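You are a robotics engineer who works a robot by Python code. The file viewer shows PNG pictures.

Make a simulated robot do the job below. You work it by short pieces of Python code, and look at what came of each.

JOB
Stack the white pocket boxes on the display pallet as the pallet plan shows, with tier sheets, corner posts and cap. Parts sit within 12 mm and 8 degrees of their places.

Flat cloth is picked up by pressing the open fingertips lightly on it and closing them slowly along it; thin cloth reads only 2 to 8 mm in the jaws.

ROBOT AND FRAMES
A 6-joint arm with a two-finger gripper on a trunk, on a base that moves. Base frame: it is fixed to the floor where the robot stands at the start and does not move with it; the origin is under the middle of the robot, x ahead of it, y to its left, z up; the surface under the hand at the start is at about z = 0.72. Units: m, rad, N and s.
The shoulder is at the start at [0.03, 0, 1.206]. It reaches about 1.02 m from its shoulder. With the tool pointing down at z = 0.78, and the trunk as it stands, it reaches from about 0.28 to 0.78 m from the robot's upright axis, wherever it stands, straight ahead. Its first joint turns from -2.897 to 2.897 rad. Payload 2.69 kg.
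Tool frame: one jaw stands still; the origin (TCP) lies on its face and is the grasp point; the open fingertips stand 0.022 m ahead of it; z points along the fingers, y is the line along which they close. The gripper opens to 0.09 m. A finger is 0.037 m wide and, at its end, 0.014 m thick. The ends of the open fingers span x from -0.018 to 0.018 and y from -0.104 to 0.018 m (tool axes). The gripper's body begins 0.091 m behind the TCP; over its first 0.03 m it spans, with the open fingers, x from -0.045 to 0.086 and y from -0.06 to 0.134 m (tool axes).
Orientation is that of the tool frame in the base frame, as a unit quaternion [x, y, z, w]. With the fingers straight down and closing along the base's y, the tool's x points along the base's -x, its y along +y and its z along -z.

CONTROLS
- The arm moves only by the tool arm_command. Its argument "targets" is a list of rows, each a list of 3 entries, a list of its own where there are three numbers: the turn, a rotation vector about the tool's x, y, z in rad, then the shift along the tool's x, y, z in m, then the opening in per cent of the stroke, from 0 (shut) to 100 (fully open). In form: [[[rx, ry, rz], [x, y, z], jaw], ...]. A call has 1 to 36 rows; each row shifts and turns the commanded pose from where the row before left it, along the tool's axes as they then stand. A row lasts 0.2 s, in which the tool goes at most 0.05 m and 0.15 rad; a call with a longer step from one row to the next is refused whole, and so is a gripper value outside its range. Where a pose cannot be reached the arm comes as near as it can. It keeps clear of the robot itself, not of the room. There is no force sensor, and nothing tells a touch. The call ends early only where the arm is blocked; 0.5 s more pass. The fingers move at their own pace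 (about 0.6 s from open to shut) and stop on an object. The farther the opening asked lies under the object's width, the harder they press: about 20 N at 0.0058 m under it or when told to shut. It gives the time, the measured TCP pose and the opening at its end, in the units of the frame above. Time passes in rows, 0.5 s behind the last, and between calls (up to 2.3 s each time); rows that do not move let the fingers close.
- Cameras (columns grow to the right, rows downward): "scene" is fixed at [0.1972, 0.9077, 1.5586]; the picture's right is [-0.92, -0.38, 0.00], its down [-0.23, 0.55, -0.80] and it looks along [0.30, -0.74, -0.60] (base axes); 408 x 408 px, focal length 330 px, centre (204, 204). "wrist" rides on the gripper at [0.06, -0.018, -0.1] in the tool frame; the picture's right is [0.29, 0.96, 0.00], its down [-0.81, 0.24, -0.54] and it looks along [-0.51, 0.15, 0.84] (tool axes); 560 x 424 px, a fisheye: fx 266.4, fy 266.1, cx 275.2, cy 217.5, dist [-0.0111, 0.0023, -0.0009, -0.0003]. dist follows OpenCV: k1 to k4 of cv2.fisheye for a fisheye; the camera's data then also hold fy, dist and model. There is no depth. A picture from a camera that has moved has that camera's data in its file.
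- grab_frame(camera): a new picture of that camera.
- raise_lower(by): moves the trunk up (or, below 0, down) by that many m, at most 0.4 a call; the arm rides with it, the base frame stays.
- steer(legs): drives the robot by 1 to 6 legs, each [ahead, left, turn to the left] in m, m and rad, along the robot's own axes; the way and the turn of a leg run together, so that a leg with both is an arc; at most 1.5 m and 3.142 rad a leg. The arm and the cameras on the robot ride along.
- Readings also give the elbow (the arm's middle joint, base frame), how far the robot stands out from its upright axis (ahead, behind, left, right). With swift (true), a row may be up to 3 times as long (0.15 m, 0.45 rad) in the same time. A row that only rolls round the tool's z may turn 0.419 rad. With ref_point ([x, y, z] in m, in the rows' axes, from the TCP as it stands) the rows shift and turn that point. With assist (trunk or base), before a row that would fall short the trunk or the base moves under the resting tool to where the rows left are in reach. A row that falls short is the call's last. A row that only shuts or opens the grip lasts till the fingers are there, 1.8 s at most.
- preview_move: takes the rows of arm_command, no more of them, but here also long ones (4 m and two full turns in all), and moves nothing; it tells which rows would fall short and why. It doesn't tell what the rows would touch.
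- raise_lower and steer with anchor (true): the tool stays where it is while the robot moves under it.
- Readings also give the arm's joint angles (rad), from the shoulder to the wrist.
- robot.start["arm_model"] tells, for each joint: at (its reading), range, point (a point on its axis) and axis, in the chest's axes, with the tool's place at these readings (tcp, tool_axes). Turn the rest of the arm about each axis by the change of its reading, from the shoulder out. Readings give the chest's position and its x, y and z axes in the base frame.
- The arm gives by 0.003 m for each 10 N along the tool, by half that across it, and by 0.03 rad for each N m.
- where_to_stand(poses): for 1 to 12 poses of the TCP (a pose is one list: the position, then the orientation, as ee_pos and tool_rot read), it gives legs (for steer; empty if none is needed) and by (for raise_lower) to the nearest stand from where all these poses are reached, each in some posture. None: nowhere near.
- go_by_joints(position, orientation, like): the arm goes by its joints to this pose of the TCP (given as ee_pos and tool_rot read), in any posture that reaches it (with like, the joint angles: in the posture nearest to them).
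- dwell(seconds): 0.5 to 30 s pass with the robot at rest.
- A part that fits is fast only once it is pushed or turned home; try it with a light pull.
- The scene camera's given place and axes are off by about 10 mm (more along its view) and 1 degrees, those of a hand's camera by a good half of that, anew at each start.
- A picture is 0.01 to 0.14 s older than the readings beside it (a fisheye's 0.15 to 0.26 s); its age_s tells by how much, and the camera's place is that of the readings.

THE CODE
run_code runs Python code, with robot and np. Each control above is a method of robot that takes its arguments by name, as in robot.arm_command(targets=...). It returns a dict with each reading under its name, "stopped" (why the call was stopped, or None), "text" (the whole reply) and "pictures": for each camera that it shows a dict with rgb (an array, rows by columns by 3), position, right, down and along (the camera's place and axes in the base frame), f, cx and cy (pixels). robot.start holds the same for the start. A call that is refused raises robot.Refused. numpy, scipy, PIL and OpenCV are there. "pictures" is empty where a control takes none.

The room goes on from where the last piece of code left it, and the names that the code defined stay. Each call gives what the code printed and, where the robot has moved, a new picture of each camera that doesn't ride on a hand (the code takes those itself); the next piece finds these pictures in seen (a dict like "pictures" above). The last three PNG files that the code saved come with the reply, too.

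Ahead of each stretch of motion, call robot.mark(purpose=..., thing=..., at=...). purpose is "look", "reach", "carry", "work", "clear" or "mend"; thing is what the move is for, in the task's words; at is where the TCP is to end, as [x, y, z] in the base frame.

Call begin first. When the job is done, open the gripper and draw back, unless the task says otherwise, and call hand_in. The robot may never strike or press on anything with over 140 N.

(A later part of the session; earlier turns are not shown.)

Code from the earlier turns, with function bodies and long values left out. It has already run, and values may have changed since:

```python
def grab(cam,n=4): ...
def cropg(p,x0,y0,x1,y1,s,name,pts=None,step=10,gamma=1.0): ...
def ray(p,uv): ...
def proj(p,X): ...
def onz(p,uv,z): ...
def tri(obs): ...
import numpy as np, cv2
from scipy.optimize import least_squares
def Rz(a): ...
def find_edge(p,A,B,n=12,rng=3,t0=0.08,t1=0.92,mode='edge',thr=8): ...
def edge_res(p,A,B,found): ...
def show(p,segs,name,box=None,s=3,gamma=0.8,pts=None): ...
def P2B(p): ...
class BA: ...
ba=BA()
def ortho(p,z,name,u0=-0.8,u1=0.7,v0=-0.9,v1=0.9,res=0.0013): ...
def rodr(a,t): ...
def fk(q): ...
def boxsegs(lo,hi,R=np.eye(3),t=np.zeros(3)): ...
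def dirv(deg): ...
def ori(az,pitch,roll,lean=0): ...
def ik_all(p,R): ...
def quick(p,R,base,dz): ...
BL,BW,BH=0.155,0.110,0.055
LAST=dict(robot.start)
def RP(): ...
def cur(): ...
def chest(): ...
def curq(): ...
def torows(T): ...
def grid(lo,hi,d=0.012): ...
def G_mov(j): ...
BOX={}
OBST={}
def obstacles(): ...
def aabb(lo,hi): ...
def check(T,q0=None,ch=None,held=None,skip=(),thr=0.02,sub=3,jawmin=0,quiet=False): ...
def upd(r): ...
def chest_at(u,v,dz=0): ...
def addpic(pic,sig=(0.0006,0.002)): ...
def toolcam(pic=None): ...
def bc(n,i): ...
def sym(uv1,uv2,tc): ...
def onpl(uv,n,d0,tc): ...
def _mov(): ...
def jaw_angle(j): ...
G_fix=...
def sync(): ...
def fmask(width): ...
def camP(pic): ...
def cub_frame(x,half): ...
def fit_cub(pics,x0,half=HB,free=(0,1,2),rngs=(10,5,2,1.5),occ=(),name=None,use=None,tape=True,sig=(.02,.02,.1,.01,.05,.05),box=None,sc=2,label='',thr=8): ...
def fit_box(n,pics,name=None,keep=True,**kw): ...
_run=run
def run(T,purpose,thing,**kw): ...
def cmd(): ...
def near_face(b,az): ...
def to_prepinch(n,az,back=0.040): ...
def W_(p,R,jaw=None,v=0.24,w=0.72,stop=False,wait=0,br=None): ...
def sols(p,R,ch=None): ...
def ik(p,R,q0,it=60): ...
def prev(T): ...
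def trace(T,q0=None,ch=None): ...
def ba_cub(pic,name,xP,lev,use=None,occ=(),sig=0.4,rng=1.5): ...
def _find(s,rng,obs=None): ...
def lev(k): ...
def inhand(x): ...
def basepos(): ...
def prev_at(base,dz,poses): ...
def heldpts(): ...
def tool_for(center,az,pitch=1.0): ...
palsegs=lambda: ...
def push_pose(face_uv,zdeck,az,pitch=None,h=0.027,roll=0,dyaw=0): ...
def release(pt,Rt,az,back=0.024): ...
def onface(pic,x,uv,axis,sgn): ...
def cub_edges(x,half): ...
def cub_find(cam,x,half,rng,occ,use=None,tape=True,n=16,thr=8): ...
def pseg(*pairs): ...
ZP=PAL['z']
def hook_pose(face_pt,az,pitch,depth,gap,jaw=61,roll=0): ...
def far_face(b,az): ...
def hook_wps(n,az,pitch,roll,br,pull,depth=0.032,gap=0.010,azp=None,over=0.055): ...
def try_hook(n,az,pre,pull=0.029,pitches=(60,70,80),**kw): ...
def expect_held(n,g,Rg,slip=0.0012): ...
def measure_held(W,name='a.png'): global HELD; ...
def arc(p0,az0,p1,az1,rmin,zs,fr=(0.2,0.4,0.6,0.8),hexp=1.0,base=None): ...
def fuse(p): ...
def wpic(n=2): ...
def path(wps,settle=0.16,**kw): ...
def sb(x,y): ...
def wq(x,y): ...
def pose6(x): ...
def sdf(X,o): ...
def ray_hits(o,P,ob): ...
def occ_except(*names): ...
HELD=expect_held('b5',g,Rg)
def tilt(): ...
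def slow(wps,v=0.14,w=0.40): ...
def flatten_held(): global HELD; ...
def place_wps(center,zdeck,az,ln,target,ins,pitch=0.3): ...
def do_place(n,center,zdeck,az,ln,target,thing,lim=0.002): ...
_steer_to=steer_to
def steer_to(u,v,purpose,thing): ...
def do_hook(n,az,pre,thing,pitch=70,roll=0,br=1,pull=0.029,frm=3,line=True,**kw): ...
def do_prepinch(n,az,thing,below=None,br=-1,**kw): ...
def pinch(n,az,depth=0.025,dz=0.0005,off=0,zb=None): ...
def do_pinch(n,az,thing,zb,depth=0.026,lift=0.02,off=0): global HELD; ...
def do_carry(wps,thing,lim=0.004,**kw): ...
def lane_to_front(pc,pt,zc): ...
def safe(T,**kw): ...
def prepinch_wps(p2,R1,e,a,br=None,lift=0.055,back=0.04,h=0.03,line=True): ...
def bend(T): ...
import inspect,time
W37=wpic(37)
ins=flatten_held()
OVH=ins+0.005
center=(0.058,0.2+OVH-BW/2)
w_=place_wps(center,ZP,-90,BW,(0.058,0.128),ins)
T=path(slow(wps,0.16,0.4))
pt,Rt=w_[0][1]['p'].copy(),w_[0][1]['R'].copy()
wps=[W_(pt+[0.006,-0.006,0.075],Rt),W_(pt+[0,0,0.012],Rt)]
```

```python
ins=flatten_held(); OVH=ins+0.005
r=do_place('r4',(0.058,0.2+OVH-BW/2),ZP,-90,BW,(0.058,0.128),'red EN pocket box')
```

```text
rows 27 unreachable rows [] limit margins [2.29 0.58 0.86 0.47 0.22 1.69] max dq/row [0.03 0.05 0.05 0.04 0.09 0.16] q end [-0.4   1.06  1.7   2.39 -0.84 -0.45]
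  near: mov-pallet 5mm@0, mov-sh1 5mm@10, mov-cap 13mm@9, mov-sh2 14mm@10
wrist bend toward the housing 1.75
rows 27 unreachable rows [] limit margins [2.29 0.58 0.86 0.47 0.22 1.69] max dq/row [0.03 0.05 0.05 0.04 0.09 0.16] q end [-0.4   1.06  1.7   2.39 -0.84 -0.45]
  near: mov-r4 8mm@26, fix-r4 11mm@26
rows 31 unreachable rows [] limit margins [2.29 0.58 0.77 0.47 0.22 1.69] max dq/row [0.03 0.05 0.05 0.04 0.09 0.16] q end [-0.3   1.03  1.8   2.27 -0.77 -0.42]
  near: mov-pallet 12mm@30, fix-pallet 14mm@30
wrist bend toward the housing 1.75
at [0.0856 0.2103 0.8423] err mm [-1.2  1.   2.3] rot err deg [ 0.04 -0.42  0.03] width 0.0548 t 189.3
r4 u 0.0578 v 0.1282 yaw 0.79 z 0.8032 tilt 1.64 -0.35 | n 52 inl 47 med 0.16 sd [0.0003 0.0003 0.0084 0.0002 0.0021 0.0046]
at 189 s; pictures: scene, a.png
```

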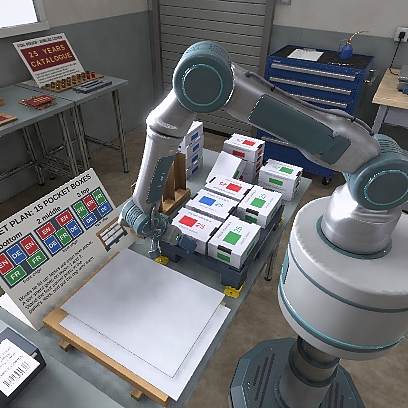

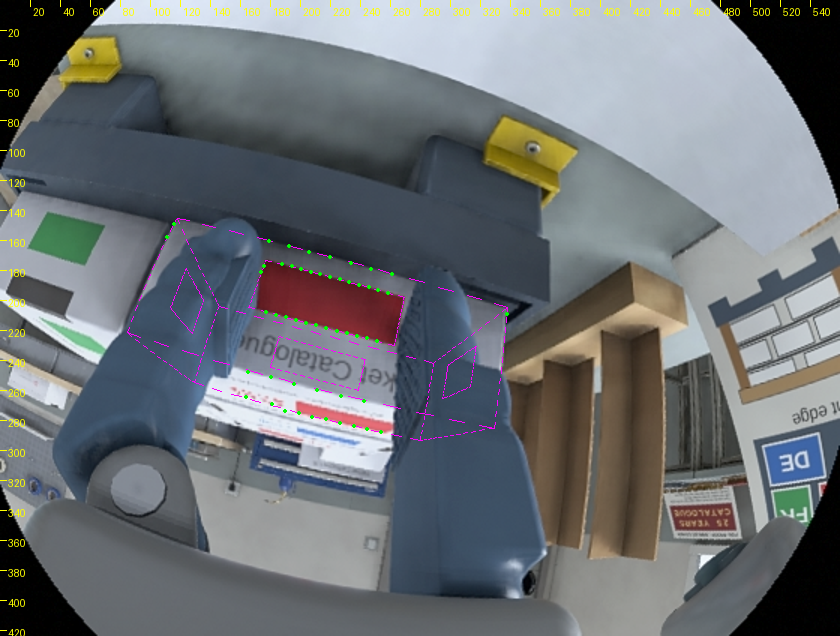

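```python
BOX['r4']=[0.0578,0.1282,np.radians(-0.3),BOX['r5'][3]]
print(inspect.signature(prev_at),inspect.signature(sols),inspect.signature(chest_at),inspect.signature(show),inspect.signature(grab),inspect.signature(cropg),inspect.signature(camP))
for base in [(-0.42,-0.10),(-0.42,-0.15),(-0.46,-0.12),(-0.50,-0.10)]:
    ch=chest_at(*base,0)
    print(base)
    for p in [(-0.17,0.2675,0.782),(-0.128,0.2675,0.782),(-0.203,0.2675,0.782),(-0.25,0.406,0.782),(-0.198,0.406,0.782)]:
        print('  ',p,[np.round(q,2).tolist() for q in sols(np.array(p),ori(0,0,90),ch)])
S38=grab('scene',38)
print(ba.v['sh1'],ba.v['sh2'],[k for k in ba.v])
```

```text
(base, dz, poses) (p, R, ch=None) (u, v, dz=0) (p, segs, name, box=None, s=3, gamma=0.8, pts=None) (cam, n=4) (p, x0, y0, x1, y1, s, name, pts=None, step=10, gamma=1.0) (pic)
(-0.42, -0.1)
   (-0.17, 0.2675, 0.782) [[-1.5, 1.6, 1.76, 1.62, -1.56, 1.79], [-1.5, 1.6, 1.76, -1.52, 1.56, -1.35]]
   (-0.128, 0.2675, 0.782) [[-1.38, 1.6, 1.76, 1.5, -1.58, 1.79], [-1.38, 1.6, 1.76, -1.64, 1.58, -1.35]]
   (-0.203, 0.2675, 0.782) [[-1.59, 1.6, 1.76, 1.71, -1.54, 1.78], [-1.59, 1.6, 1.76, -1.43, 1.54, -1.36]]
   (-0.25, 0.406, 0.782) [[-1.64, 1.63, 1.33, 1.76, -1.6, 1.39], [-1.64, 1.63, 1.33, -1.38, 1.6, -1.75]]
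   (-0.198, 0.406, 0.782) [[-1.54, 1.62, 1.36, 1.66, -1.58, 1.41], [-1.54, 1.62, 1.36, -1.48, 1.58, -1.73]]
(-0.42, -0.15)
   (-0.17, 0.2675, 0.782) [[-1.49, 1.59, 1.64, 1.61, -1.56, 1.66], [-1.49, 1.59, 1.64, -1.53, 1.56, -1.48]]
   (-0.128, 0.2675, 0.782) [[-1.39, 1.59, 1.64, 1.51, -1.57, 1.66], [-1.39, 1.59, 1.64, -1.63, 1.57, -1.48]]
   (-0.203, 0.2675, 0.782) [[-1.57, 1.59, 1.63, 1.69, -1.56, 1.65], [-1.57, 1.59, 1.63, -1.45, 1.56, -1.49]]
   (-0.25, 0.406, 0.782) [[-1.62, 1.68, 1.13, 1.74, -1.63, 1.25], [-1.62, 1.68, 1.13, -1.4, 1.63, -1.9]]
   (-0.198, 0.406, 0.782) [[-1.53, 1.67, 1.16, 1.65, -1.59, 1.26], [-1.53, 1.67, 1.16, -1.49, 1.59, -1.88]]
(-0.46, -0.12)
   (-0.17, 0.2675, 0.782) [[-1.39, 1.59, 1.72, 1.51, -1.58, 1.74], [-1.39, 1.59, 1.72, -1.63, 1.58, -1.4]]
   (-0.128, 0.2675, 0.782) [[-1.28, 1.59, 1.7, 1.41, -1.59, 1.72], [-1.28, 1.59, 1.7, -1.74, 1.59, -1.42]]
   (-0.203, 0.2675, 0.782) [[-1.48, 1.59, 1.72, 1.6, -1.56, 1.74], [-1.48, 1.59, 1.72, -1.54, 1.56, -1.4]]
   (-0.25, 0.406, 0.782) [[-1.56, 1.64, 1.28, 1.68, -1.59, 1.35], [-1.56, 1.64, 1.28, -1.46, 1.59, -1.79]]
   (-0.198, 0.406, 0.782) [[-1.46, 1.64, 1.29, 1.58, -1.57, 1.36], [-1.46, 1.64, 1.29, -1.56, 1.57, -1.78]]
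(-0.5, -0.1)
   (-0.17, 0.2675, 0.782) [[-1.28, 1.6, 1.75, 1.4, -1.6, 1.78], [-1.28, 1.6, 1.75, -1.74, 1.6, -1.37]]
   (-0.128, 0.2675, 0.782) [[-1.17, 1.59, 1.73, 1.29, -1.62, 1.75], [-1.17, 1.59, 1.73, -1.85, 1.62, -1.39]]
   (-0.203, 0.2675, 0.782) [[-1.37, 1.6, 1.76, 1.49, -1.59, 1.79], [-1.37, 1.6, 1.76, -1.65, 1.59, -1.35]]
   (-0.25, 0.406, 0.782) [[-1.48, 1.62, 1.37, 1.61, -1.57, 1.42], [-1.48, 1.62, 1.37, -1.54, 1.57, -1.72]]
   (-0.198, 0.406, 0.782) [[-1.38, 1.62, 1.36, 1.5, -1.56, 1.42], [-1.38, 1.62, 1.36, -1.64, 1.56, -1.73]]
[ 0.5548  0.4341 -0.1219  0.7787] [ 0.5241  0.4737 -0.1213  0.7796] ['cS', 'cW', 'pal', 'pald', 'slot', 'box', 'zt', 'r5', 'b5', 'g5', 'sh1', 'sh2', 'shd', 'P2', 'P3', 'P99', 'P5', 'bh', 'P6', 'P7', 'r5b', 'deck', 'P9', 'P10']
at 189 s; pictures: none, as the robot has not moved
```

```python
pc,Rc=cmd(); d=dirv(-90)
BS=(-0.44,-0.10)
pm,Rm=np.array([-0.07,0.29,0.915]),ori(-42,25,62)
wps=[W_(pc-d*0.012+[0,0,0.012],Rc,v=0.1),W_(pc-d*0.04+[-0.02,0,0.065],ori(-80,50,10),45),W_(pm,Rm,28)]
T=path(wps); check(T,frm=2,skip=('r4',)); check(T,frm=2); prev(T); print(bend(T))
for b in [basepos(),(-0.435,0.0),BS]:
    print(b,[np.round(q,2).tolist() for q in sols(pm,Rm,chest_at(*b,0))])
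import types
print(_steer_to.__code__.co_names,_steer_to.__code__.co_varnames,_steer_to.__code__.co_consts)
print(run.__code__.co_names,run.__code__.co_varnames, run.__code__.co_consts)
```

```text
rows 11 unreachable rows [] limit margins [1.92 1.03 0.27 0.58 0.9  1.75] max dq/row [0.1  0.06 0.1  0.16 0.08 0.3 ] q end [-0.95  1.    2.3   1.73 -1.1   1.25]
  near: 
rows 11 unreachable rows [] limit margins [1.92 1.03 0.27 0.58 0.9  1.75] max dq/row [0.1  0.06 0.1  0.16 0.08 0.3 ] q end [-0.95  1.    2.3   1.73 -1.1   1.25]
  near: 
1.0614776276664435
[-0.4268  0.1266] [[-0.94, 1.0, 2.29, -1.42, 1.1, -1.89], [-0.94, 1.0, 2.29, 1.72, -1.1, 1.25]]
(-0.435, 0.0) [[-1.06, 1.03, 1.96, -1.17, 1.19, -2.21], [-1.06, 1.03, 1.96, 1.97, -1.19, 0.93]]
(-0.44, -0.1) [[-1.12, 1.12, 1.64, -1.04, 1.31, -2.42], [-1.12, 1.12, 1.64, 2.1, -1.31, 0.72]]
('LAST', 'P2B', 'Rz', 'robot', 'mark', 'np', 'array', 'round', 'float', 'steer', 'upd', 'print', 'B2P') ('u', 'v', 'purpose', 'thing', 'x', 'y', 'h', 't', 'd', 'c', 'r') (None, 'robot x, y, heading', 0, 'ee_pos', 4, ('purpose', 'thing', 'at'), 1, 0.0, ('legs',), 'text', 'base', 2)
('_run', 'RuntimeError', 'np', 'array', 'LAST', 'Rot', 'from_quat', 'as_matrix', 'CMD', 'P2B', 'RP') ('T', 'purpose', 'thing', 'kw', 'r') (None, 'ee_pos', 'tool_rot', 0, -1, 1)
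at 189 s; pictures: scene
```

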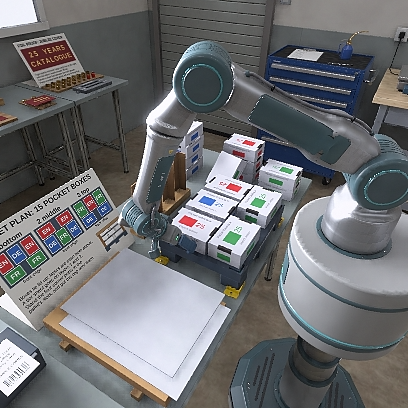

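```python
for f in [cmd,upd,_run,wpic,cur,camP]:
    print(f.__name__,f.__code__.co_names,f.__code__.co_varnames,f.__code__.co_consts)
r=run(T,'reach','tier sheet')
W38=wpic(38)
print(cur(),curq())
```

```text
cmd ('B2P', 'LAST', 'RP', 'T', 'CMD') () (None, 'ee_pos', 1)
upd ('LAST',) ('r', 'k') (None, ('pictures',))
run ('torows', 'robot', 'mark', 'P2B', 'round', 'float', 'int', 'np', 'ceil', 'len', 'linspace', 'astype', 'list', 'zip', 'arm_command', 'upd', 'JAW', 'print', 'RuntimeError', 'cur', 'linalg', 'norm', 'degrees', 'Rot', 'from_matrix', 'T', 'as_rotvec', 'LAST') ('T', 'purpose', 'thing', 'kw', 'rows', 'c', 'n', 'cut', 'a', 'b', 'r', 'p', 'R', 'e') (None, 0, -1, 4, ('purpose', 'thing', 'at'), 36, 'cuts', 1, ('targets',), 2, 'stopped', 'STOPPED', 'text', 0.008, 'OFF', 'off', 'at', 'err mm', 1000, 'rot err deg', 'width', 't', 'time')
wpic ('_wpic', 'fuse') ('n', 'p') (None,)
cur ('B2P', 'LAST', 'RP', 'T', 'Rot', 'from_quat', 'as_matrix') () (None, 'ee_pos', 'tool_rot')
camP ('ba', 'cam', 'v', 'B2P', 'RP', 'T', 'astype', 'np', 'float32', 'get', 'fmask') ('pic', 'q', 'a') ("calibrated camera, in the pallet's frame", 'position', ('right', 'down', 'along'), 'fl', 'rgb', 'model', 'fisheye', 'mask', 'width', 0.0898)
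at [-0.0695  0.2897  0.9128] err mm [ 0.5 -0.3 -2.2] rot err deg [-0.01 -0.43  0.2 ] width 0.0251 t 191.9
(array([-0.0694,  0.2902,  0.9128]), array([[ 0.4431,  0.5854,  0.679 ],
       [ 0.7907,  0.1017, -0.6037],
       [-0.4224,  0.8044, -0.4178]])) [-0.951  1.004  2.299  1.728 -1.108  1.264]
at 192 s; pictures: scene
```

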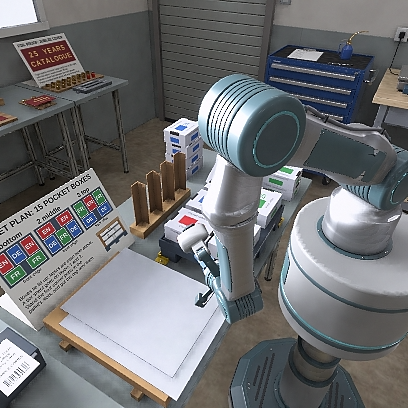

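```python
def rectsegs(u,v,yaw,z,hl,hw):
    c=np.array([u,v,z]);Rm_=Rz(yaw)
    P=[c+Rm_@np.array([a*hl,b*hw,0]) for a,b in [(-1,-1),(1,-1),(1,1),(-1,1)]]
    return [(P[i],P[(i+1)%4]) for i in range(4)]
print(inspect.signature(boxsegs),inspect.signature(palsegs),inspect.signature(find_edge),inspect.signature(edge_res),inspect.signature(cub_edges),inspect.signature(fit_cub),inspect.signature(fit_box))
print(type(W38),W38.keys())
SH={'sh1':[0.0505,0.406,0.0,0.778],'sh2':[0.0155,0.442,0.0,0.776]}
sg=rectsegs(*SH['sh1'],0.186,0.136)+rectsegs(*SH['sh2'],0.186,0.136)+palsegs()
for n in ['r4','b5','r5','g4','g3']:
    sg+=rectsegs(BOX[n][0],BOX[n][1],BOX[n][2],BOX[n][3]+BH,BL/2,BW/2)
show(W38,sg,'a.png',s=2)
```

```text
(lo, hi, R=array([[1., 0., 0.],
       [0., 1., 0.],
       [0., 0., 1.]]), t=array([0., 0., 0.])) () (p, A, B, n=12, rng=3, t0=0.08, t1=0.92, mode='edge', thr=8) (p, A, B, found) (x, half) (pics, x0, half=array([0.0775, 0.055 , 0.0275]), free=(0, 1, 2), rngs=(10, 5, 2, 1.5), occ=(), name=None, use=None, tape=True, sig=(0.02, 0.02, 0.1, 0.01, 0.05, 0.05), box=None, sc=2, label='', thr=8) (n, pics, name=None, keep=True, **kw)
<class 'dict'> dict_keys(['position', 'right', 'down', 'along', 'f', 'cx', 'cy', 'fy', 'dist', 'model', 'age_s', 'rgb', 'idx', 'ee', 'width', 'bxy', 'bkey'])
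at 192 s; pictures: a.png
```

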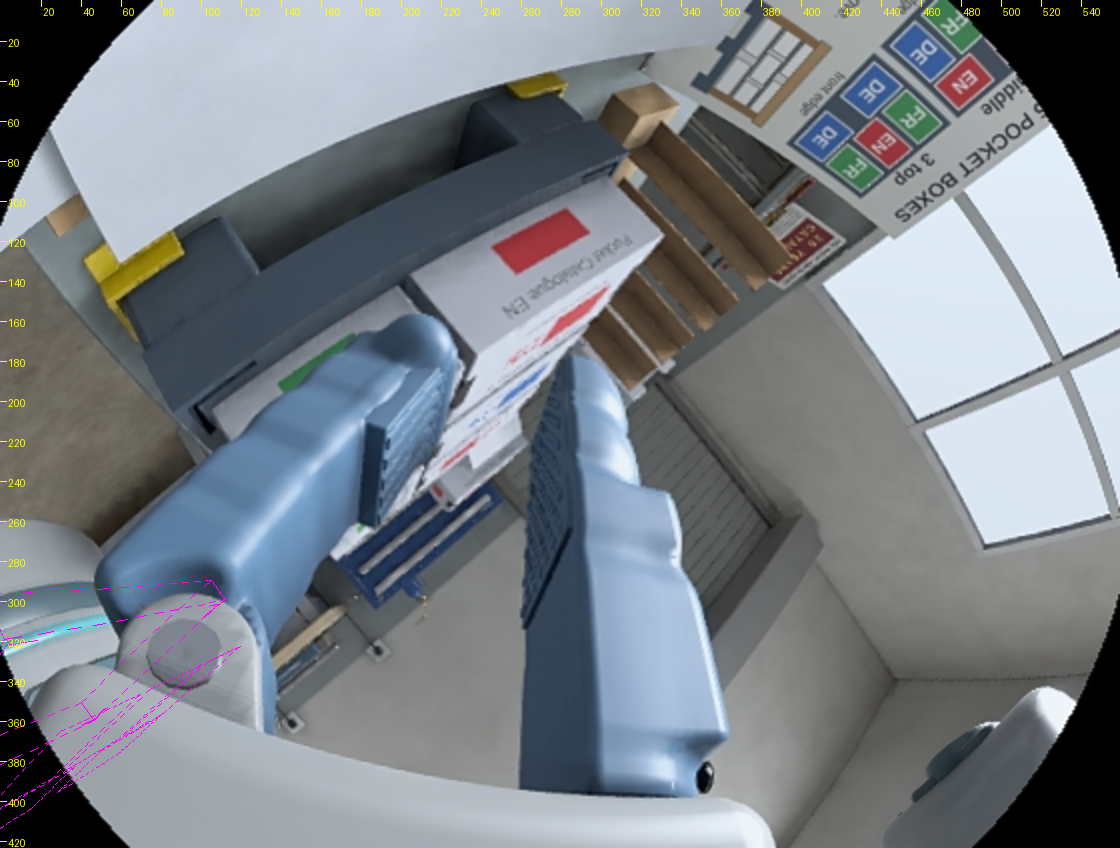

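```python
c38=camP(W38)
show(c38,sg,'a.png',s=2)
show(c38,sg,'b.png',box=(0,40,140,180),s=7)
show(camP(S38),sg,'c.png',box=(30,230,270,408),s=5)
print(onz(c38,(57,130),0.778),onz(c38,(22,106),0.748),onz(c38,(28,117),0.748))
```

```text
[-0.1336  0.2707  0.778 ] [-0.1495  0.2834  0.748 ] [-0.1501  0.2709  0.748 ]
at 192 s; pictures: a.png, b.png, c.png
```

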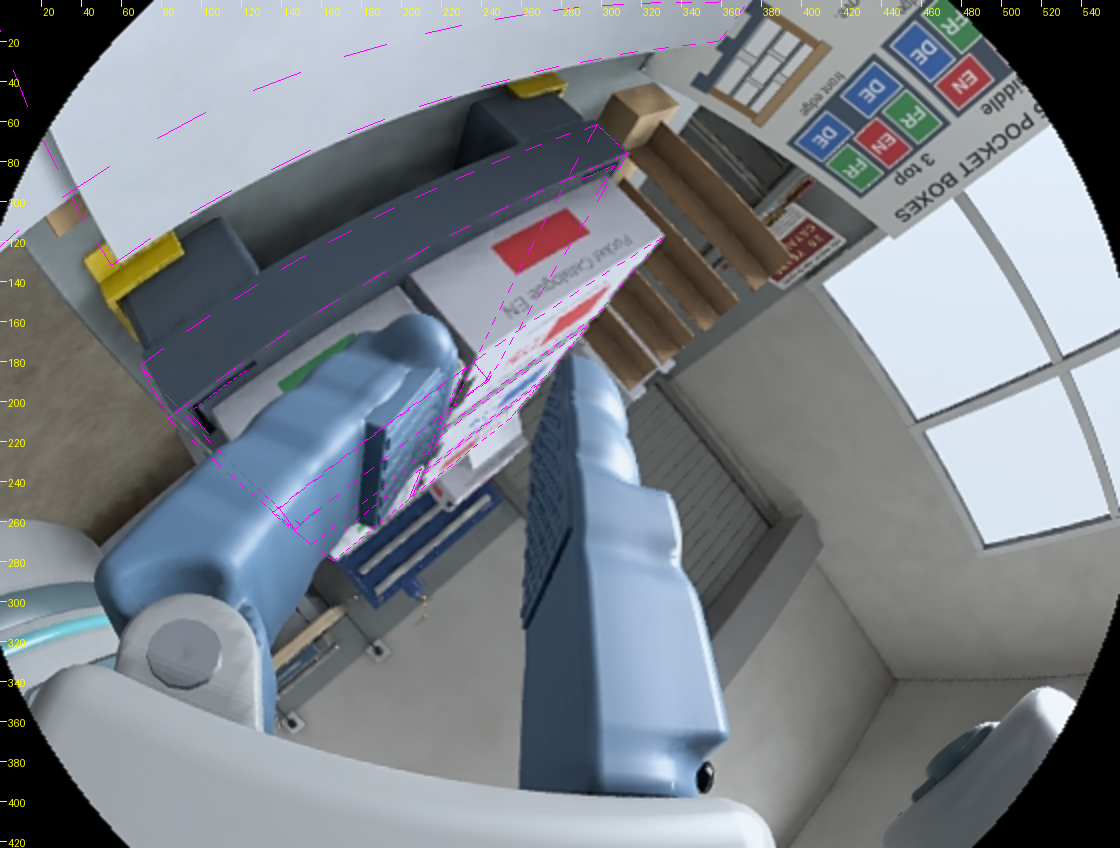

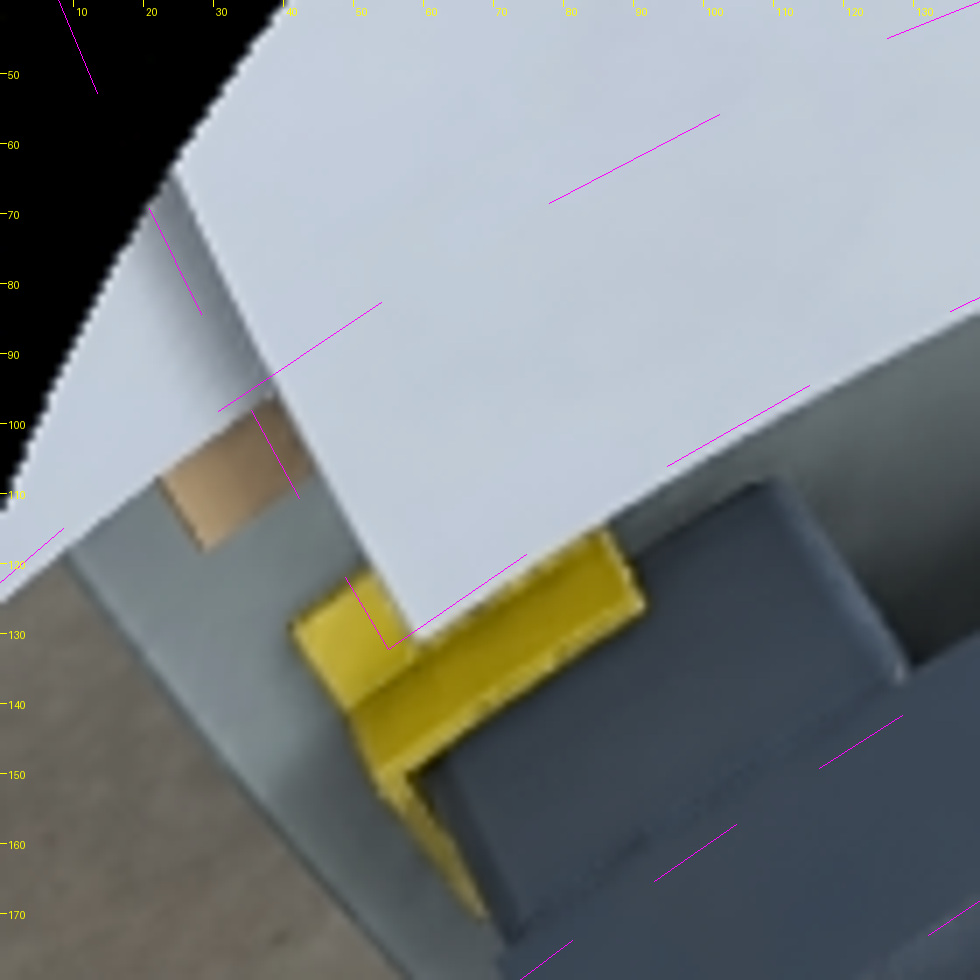

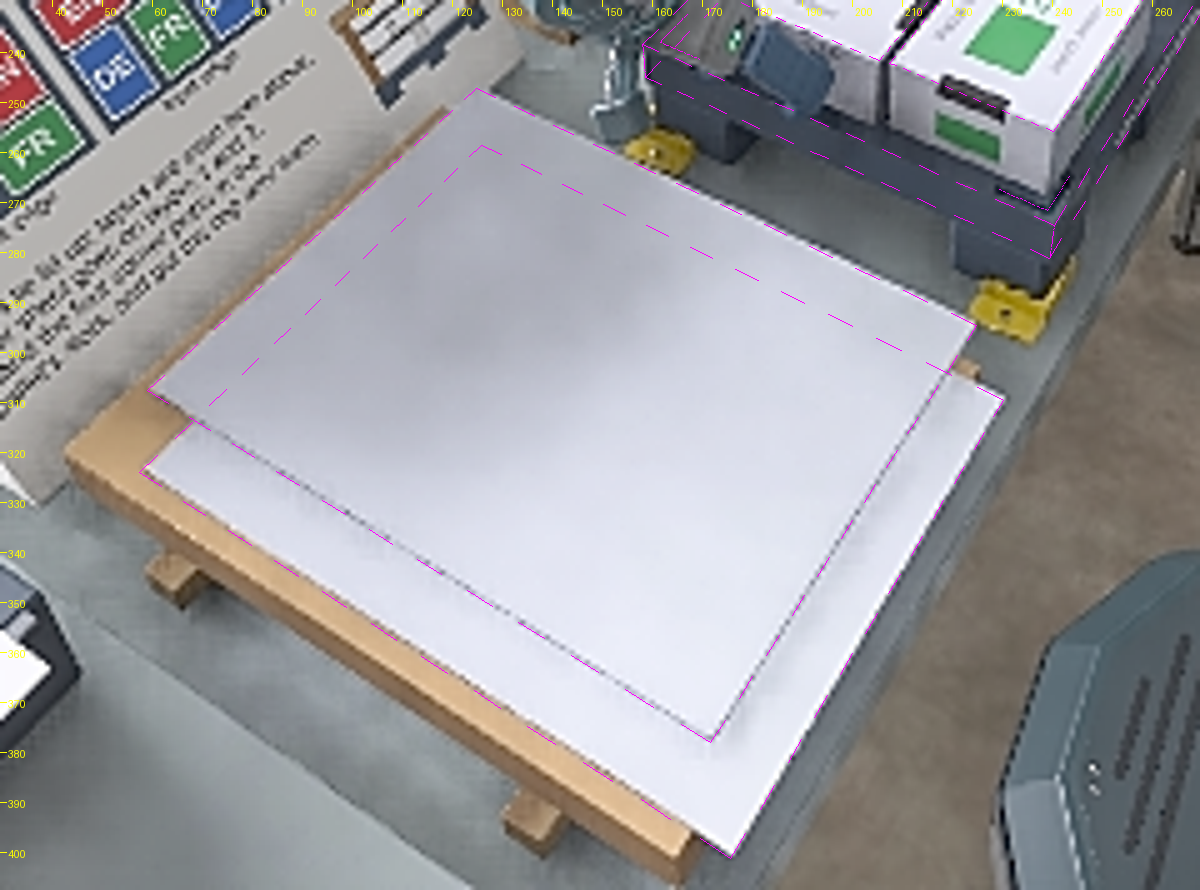

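```python
cS38=camP(S38)
print('batten ends',onz(cS38,(134.5,390),0.748),onz(cS38,(64,343),0.748),'cap corner',onz(c38,(28,118),0.774),onz(cS38,(225,303),0.774))
def steer_anchor(u,v,purpose,thing):
    x,y,h=LAST['robot x, y, heading']
    t=P2B(np.array([u,v,0.0])); d=Rz(-h)@(t-np.array([x,y,0]))
    robot.mark(purpose=purpose,thing=thing,at=[round(float(a),4) for a in LAST['ee_pos']])
    r=robot.steer(legs=[[float(d[0]),float(d[1]),0.0]],anchor=True); upd(r)
    print(r['text']); print('stopped',r['stopped'],'base',basepos())
    return r
p_before=cur()
r=steer_anchor(*BS,'reach','tier sheet')
print(cur(),p_before[0],cmd()[1])
```

```text
batten ends [-0.0675  0.5972  0.748 ] [0.1636 0.5985 0.748 ] cap corner [-0.146   0.2924  0.774 ] [-0.1477  0.2927  0.774 ]
time: 196.9
ee_pos: [0.4205, 0.3351, 0.914]
tool_rot: [0.693, 0.478, 0.063, 0.536]
width: 0.0251
joint angles: [-1.121, 1.115, 0.0, 1.651, 2.098, -1.309, 0.731]
elbow: [0.2018, 0.3397, 1.3489]
trunk travel left (down, up): [-0.275, 0.265]
robot x, y, heading: [0.0052, -0.0065, 0.007]
stands out: [0.468, 0.27, 0.57, 0.27]
chest position: [0.009, -0.0037, 1.2053]
chest axes: [[1.0, 0.004, -0.0019], [-0.004, 1.0, -0.0026], [0.0018, 0.0026, 1.0]]
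stopped None base [-0.4414 -0.0995]
(array([-0.071 ,  0.2902,  0.914 ]), array([[ 0.4419,  0.5867,  0.6786],
       [ 0.7899,  0.104 , -0.6043],
       [-0.4251,  0.8031, -0.4175]])) [-0.0694  0.2902  0.9128] [[ 0.4434  0.5914  0.6735]
 [ 0.7889  0.0992 -0.6064]
 [-0.4255  0.8002 -0.4226]]
at 197 s; pictures: scene
```

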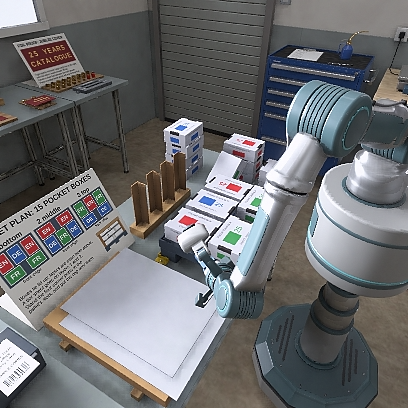

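```python
OBST['cap']=aabb([-0.148,0.2915,0.748],[0.256,0.596,0.774])
OBST['bat1']=aabb([-0.08,0.27,0.72],[-0.055,0.61,0.748]); OBST['bat2']=aabb([0.15,0.27,0.72],[0.177,0.61,0.748])
RL=ori(0,0,90)
wps=[W_([-0.165,0.275,0.86],ori(-18,12,82),20),W_([-0.192,0.269,0.80],ori(-3,2,90),20),W_([-0.178,0.2685,0.783],RL,20,v=0.1)]
T=path(wps); check(T); prev(T); safe(T)
r=run(T,'reach','tier sheet')
W39=wpic(39); c39=camP(W39)
capsg=boxsegs(np.array([-0.147,0.2925,0.749]),np.array([0.255,0.595,0.774]))
show(c39,sg+capsg,'a.png',s=2)
```

```text
rows 10 unreachable rows [] limit margins [1.38 0.47 0.7  0.77 0.44 1.21] max dq/row [0.08 0.1  0.07 0.08 0.07 0.2 ] q end [-1.46  1.59  1.77  1.58 -1.57  1.8 ]
  near: mov-cap 10mm@9, fix-cap 14mm@9, mov-table 15mm@9, mov-sh2 18mm@7, fix-sh2 19mm@9
rows 10 unreachable rows [] limit margins [1.38 0.47 0.7  0.77 0.44 1.21] max dq/row [0.08 0.1  0.07 0.08 0.07 0.2 ] q end [-1.46  1.59  1.77  1.58 -1.57  1.8 ]
  near: mov-cap 10mm@9, fix-cap 14mm@9, mov-table 15mm@9, mov-sh2 18mm@7, fix-sh2 19mm@9
at [-0.1774  0.2678  0.7822] err mm [ 0.6 -0.7 -0.8] rot err deg [-0.15 -0.41 -0.04] width 0.0182 t 199.3
at 199 s; pictures: scene, a.png
```

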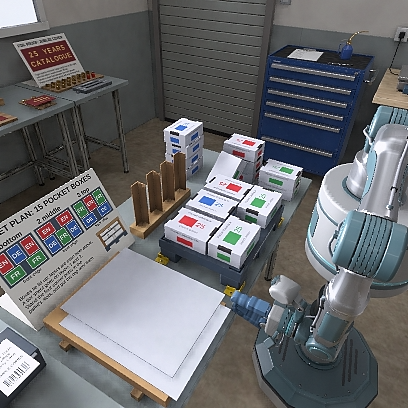

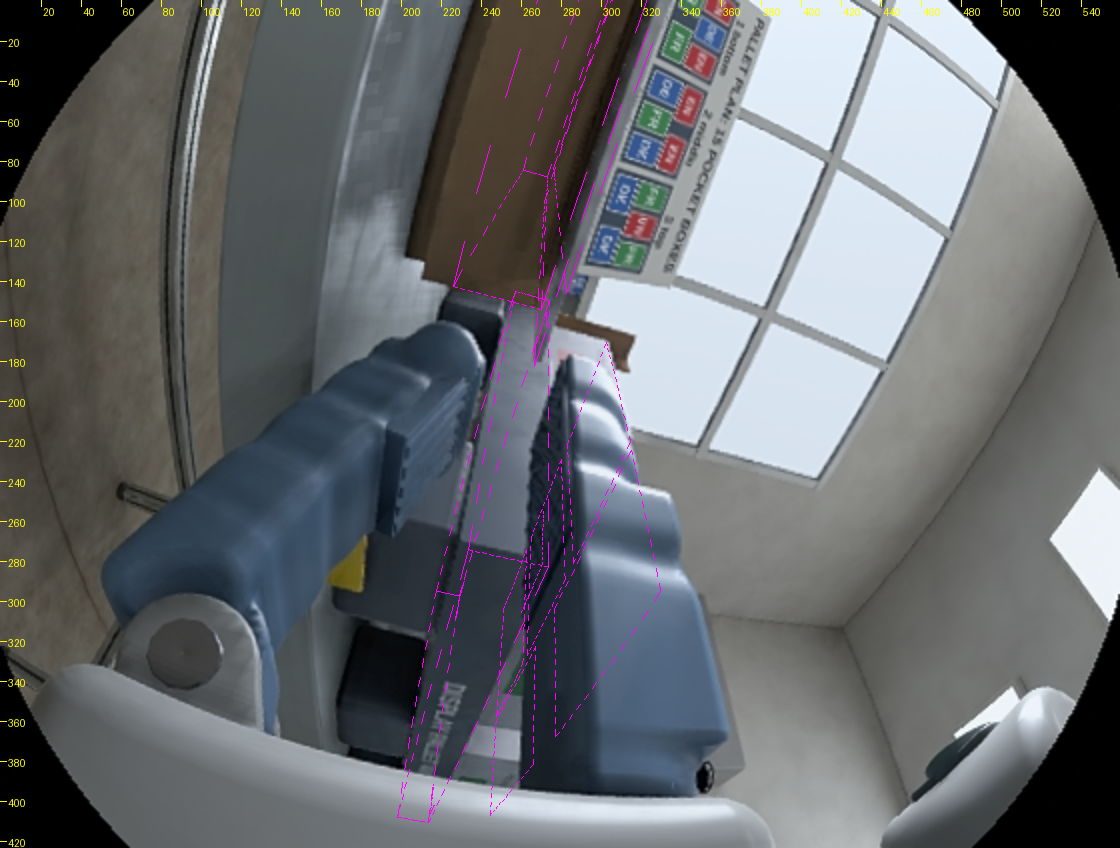

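```python
cropg(W39,190,90,320,200,8,'a.png',gamma=0.7)
show(c39,rectsegs(*SH['sh1'],0.186,0.136)+rectsegs(*SH['sh2'],0.186,0.136)+capsg,'b.png',box=(190,90,320,200),s=8)
print(c39['position'])
```

```text
[-0.2851  0.34    0.7619]
at 199 s; pictures: a.png, b.png
```

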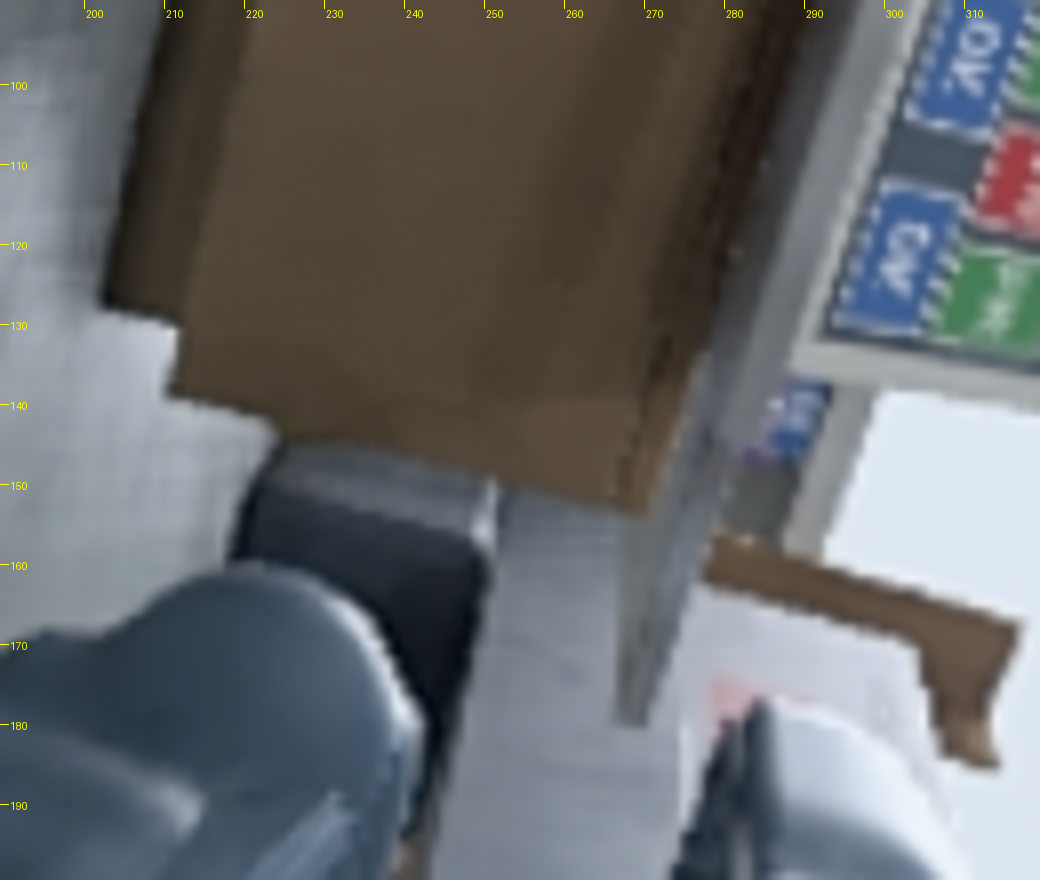

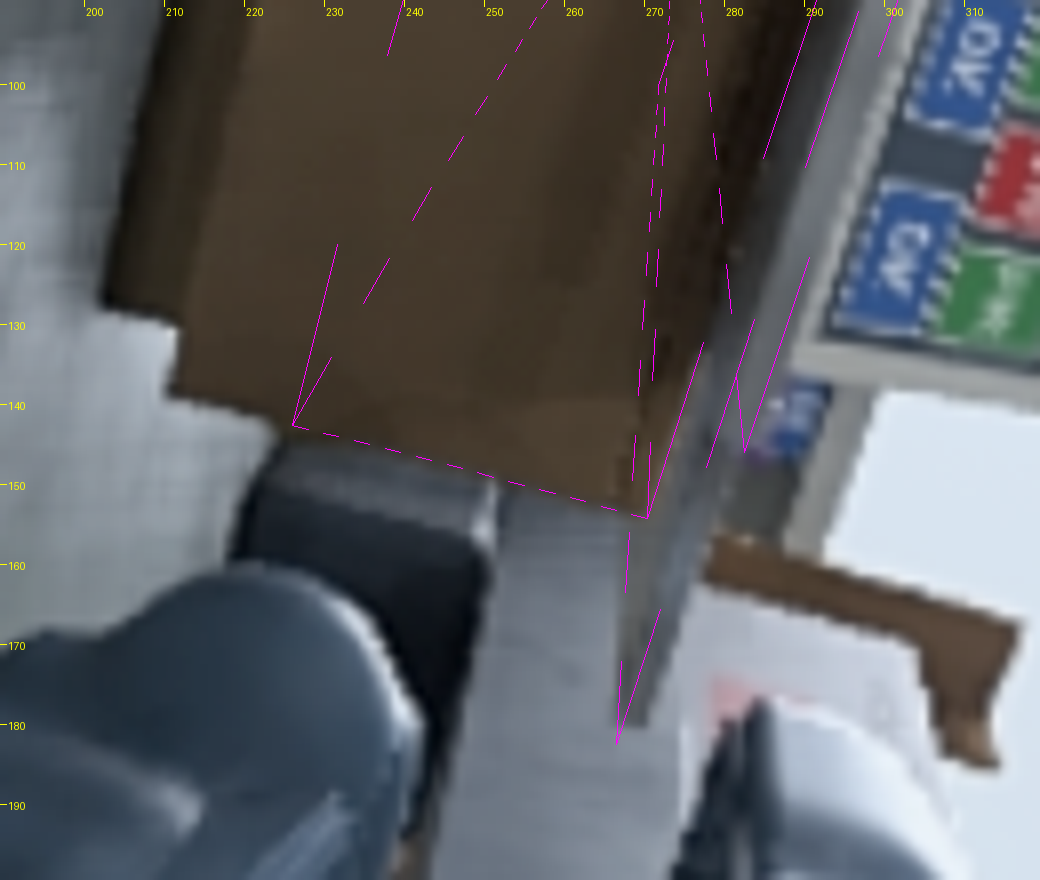

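```python
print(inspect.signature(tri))
def tri2(obs):
    A=np.zeros((3,3));b=np.zeros(3)
    for c,px in obs:
        rr=ray(c,px)
        if isinstance(rr,tuple): o,dv=rr
        else: o,dv=np.array(c['position']),rr
        dv=dv/np.linalg.norm(dv); M_=np.eye(3)-np.outer(dv,dv); A+=M_; b+=M_@o
    X=np.linalg.solve(A,b)
    return X,[np.round(np.array(proj(c,X)).ravel()-px,1).tolist() for c,px in obs]
print('sh1 corner top',tri2([(c38,(59,130.5)),(c39,(270.3,180.3)),(cS38,(224.5,294))]))
print('sh1 corner top',tri2([(c38,(59,130.5)),(c39,(270.3,180.3))]))
print('cap corner',tri2([(c38,(28.5,118)),(c39,(270,153.5))]))
def onu(c,px,u):
    rr=ray(c,px); o,dv=rr if isinstance(rr,tuple) else (np.array(c['position']),rr)
    return o+dv*(u-o[0])/dv[0]
print('cap bottom',onu(c39,(210.5,138.7),-0.147),'batten',onu(c39,(202.3,127.7),-0.078),'sh2',onu(c39,(283.5,146.5),-0.171),onu(c39,(279.5,146),-0.171))
```

```text
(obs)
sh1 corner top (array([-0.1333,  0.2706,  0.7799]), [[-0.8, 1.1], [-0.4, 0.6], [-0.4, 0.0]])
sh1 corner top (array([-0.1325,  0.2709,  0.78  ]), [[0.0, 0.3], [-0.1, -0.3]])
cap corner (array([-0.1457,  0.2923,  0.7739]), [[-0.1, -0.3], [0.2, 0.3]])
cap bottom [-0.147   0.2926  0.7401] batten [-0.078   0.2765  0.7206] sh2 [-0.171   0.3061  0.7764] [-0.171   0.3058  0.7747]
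at 199 s; pictures: none, as the robot has not moved
```

```python
SH={'sh1':[-0.133+0.186,0.2708+0.136,0.0,0.780],'sh2':[0.0155,0.442,0.0,0.777]}
OBST['cap']=aabb([-0.1465,0.2923,0.740],[0.256,0.596,0.774])
OBST['bat1']=aabb([-0.08,0.274,0.72],[-0.055,0.61,0.741]); OBST['bat2']=aabb([0.15,0.274,0.72],[0.177,0.61,0.741])
OBST['sh1']=aabb([-0.133,0.2708,0.777],[0.239,0.543,0.780]); OBST['sh2']=aabb([-0.171,0.306,0.774],[0.201,0.578,0.777])
wps=[W_([-0.15,0.270,0.7845],RL,20,v=0.08),W_([-0.125,0.270,0.7845],RL,20,v=0.06),W_([-0.125,0.270,0.7825],RL,20,v=0.03,stop=True),W_([-0.125,0.270,0.7825],RL,0,wait=0.3)]
T=path(wps); check(T,skip=('sh1',)); prev(T)
print(G_mov(0)[:,2].max(),G_mov(20)[:,2].max(),G_fix[:,2].max(),G_mov(0)[:,1].min(),G_mov(20)[:,1].min())
```

```text
rows 11 unreachable rows [] limit margins [1.41 0.47 0.79 1.29 0.41 1.21] max dq/row [0.04 0.   0.   0.04 0.01 0.  ] q end [-1.31  1.59  1.76  1.44 -1.6   1.78]
  near: mov-cap 4mm@3, mov-table 5mm@5, fix-cap 10mm@6, fix-sh2 17mm@6, mov-sh2 17mm@9
0.019628366083134383 0.023858511397150436 0.022 -0.06132186146222888 -0.06436787508797409
at 199 s; pictures: scene
```

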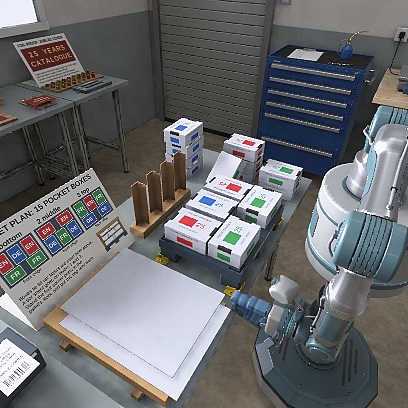

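```python
R2=ori(0,2,90)
wps=[W_([-0.152,0.270,0.7855],R2,16,v=0.08),W_([-0.128,0.270,0.7855],R2,16,v=0.06),W_([-0.128,0.270,0.7832],R2,16,v=0.03,stop=True),W_([-0.128,0.270,0.7832],R2,0,wait=0.3)]
T=path(wps); check(T,skip=('sh1',)); prev(T)
r=run(T,'reach','tier sheet')
W40=wpic(40); c40=camP(W40)
cropg(W40,190,90,340,260,6,'a.png',gamma=0.7)
```

```text
rows 10 unreachable rows [] limit margins [1.41 0.47 0.77 1.29 0.44 1.21] max dq/row [0.04 0.01 0.01 0.04 0.01 0.  ] q end [-1.32  1.57  1.79  1.44 -1.56  1.78]
  near: mov-cap 4mm@4, mov-table 9mm@5, fix-cap 10mm@5, mov-sh2 17mm@7, fix-sh2 18mm@5
at [-0.1284  0.2707  0.7834] err mm [-0.4  0.7  0.2] rot err deg [-0.07 -0.74  0.25] width 0.0029 t 202.1
at 202 s; pictures: scene, a.png
```

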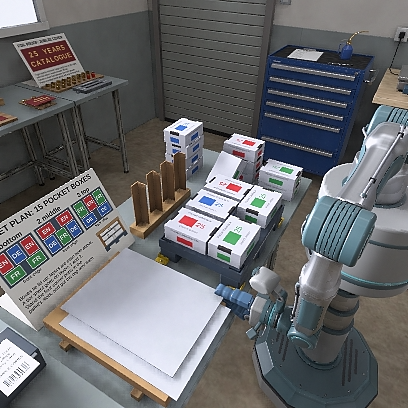

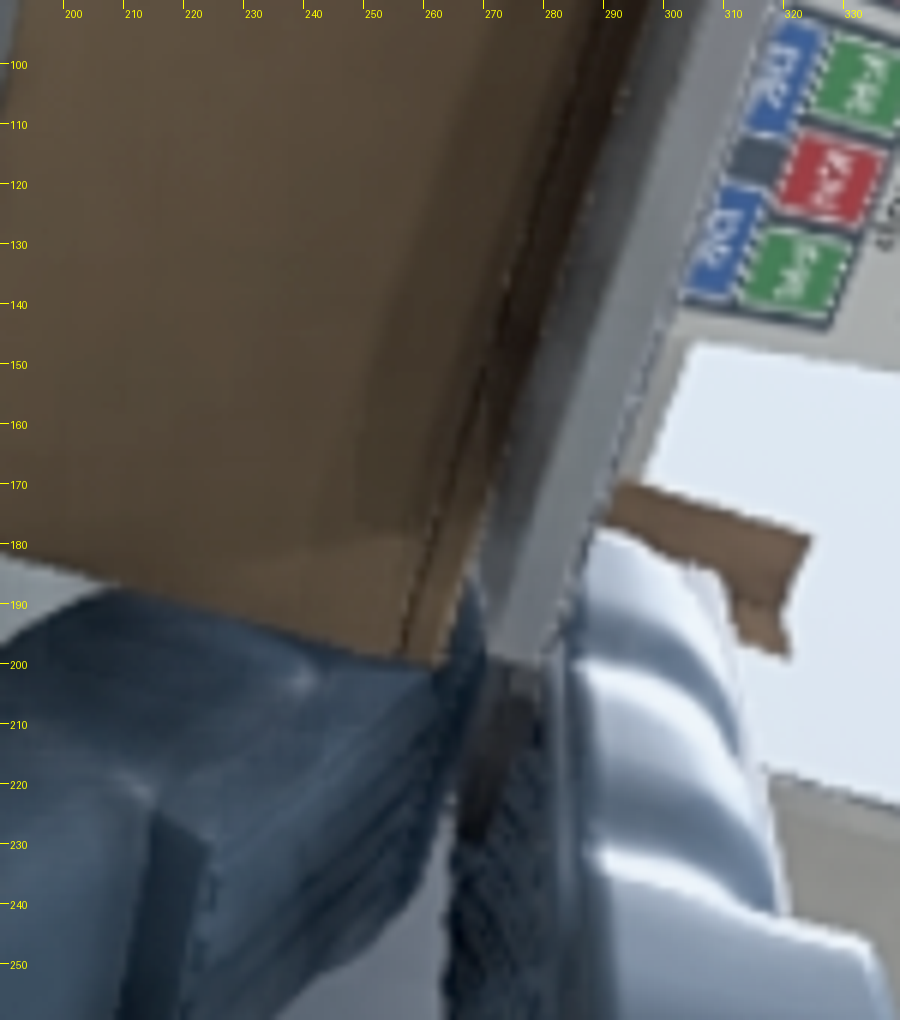

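```python
wps=[W_([-0.213,0.2705,0.7832],R2,0,v=0.08),W_([-0.213,0.2705,0.7815],R2,0,v=0.03)]
T=path(wps); prev(T)
r=run(T,'work','tier sheet')
W41=wpic(41); c41=camP(W41); S41=grab('scene',4); cS41=camP(S41)
SH['sh1'][0]-=0.085
show(cS41,rectsegs(*SH['sh1'],0.186,0.136)+rectsegs(*SH['sh2'],0.186,0.136),'a.png',box=(30,230,290,408),s=4)
show(c41,rectsegs(*SH['sh1'],0.186,0.136)+rectsegs(*SH['sh2'],0.186,0.136),'b.png',s=2)
```

```text
at [-0.2122  0.2687  0.7819] err mm [ 0.8 -1.8  0.4] rot err deg [-0.12 -0.92  0.31] width 0.0029 t 204.7
at 205 s; pictures: scene, a.png, b.png
```

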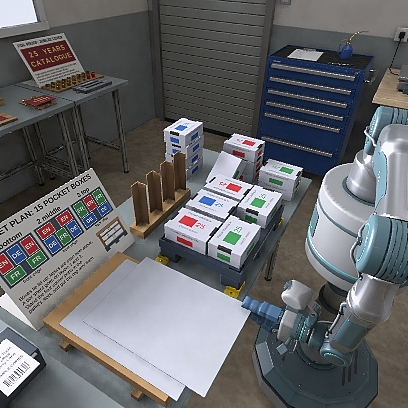

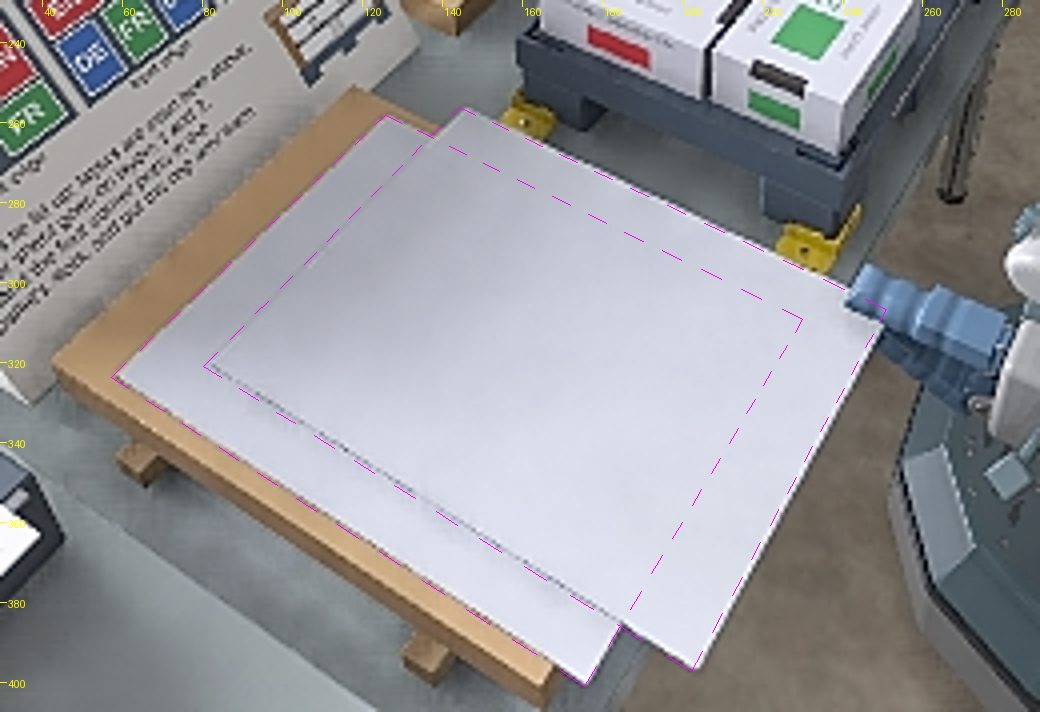

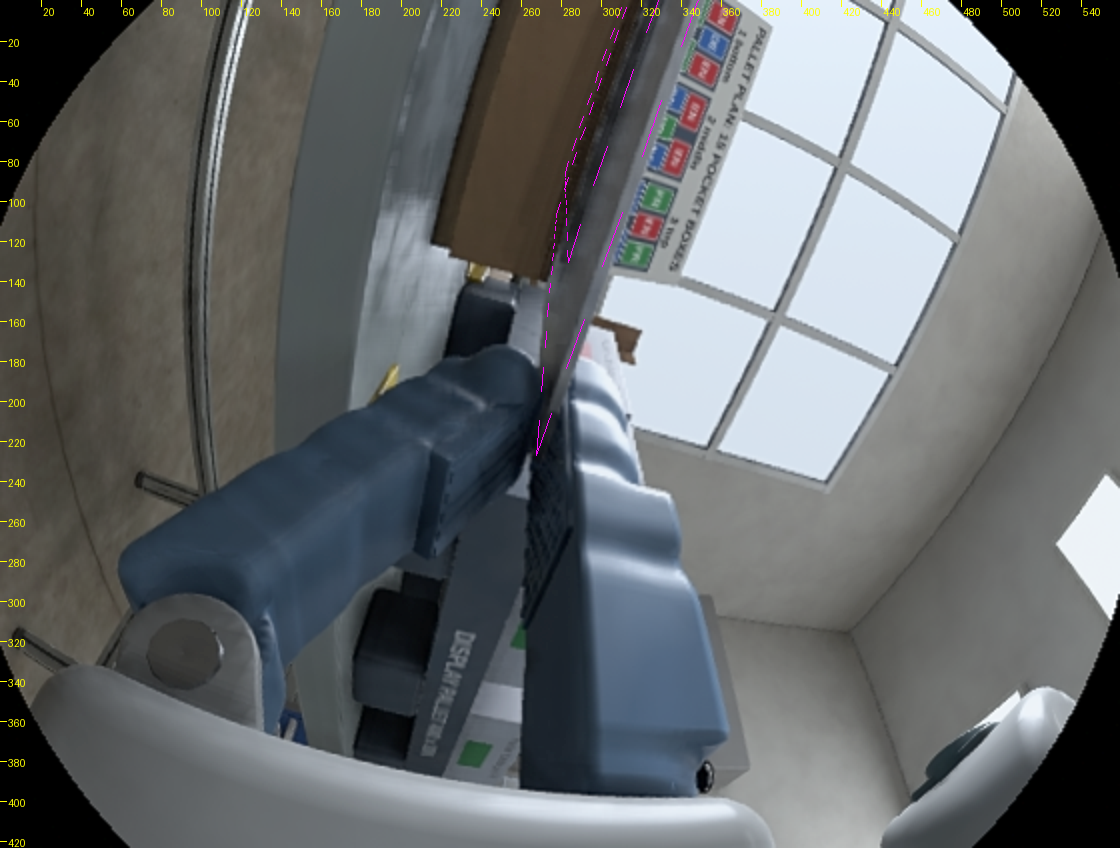

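```python
SL,SW=0.186,0.136
def fit_rect(pics,x0,hl=SL,hw=SW,free=(0,1,2),rngs=(4,2,1.5),edges=None,n=24,thr=5,pr=True,sizefree=False):
    x=np.array(list(x0)+[hl,hw],float); free=list(free)+([4,5] if sizefree else [])
    for rg in rngs:
        obs=[]
        for k,c in enumerate(pics):
            for i,(A,B) in enumerate(rectsegs(*x)):
                if edges is not None and i not in edges[k]: continue
                f=find_edge(c,A,B,n=n,rng=rg,t0=0.04,t1=0.96,thr=thr)
                if len(f): obs.append((c,i,f))
        def res(y):
            z=x.copy(); z[free]=y; s=rectsegs(*z)
            return np.concatenate([np.ravel(edge_res(c,*s[i],f)) for c,i,f in obs])
        so=least_squares(res,x[free],loss='cauchy',f_scale=0.3,x_scale=0.001); x[free]=so.x
    rr=res(so.x)
    if pr: print('rect u %.4f v %.4f yaw %.2f z %.4f half %.4f %.4f | n %d inl %d med %.2f'%(x[0],x[1],np.degrees(x[2]),x[3],x[4],x[5],len(rr),(abs(rr)<0.6).sum(),np.median(abs(rr))),[(i,len(f)) for c,i,f in obs])
    return x
x=fit_rect([cS38],[0.053,0.4068,0,0.780]); x=fit_rect([cS38],[0.053,0.4068,0,0.780],sizefree=True)
x=fit_rect([cS41],SH['sh1'],sizefree=True)
x=fit_rect([cS41],SH['sh1']); SH['sh1']=list(x[:4])
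x2=fit_rect([cS41],SH['sh2'],edges=[(1,2)])
```

```text
rect u 0.0507 v 0.4049 yaw -0.03 z 0.7800 half 0.1860 0.1360 | n 96 inl 96 med 0.16 [(0, 24), (1, 24), (2, 24), (3, 24)]
rect u 0.0504 v 0.4051 yaw -0.01 z 0.7800 half 0.1853 0.1356 | n 96 inl 96 med 0.07 [(0, 24), (1, 24), (2, 24), (3, 24)]
rect u -0.0352 v 0.4037 yaw -0.25 z 0.7800 half 0.1858 0.1357 | n 95 inl 94 med 0.09 [(0, 23), (1, 24), (2, 24), (3, 24)]
rect u -0.0351 v 0.4035 yaw -0.27 z 0.7800 half 0.1860 0.1360 | n 95 inl 94 med 0.09 [(0, 23), (1, 24), (2, 24), (3, 24)]
rect u 0.0147 v 0.4398 yaw 0.02 z 0.7770 half 0.1860 0.1360 | n 48 inl 48 med 0.04 [(1, 24), (2, 24)]
at 205 s; pictures: none, as the robot has not moved
```

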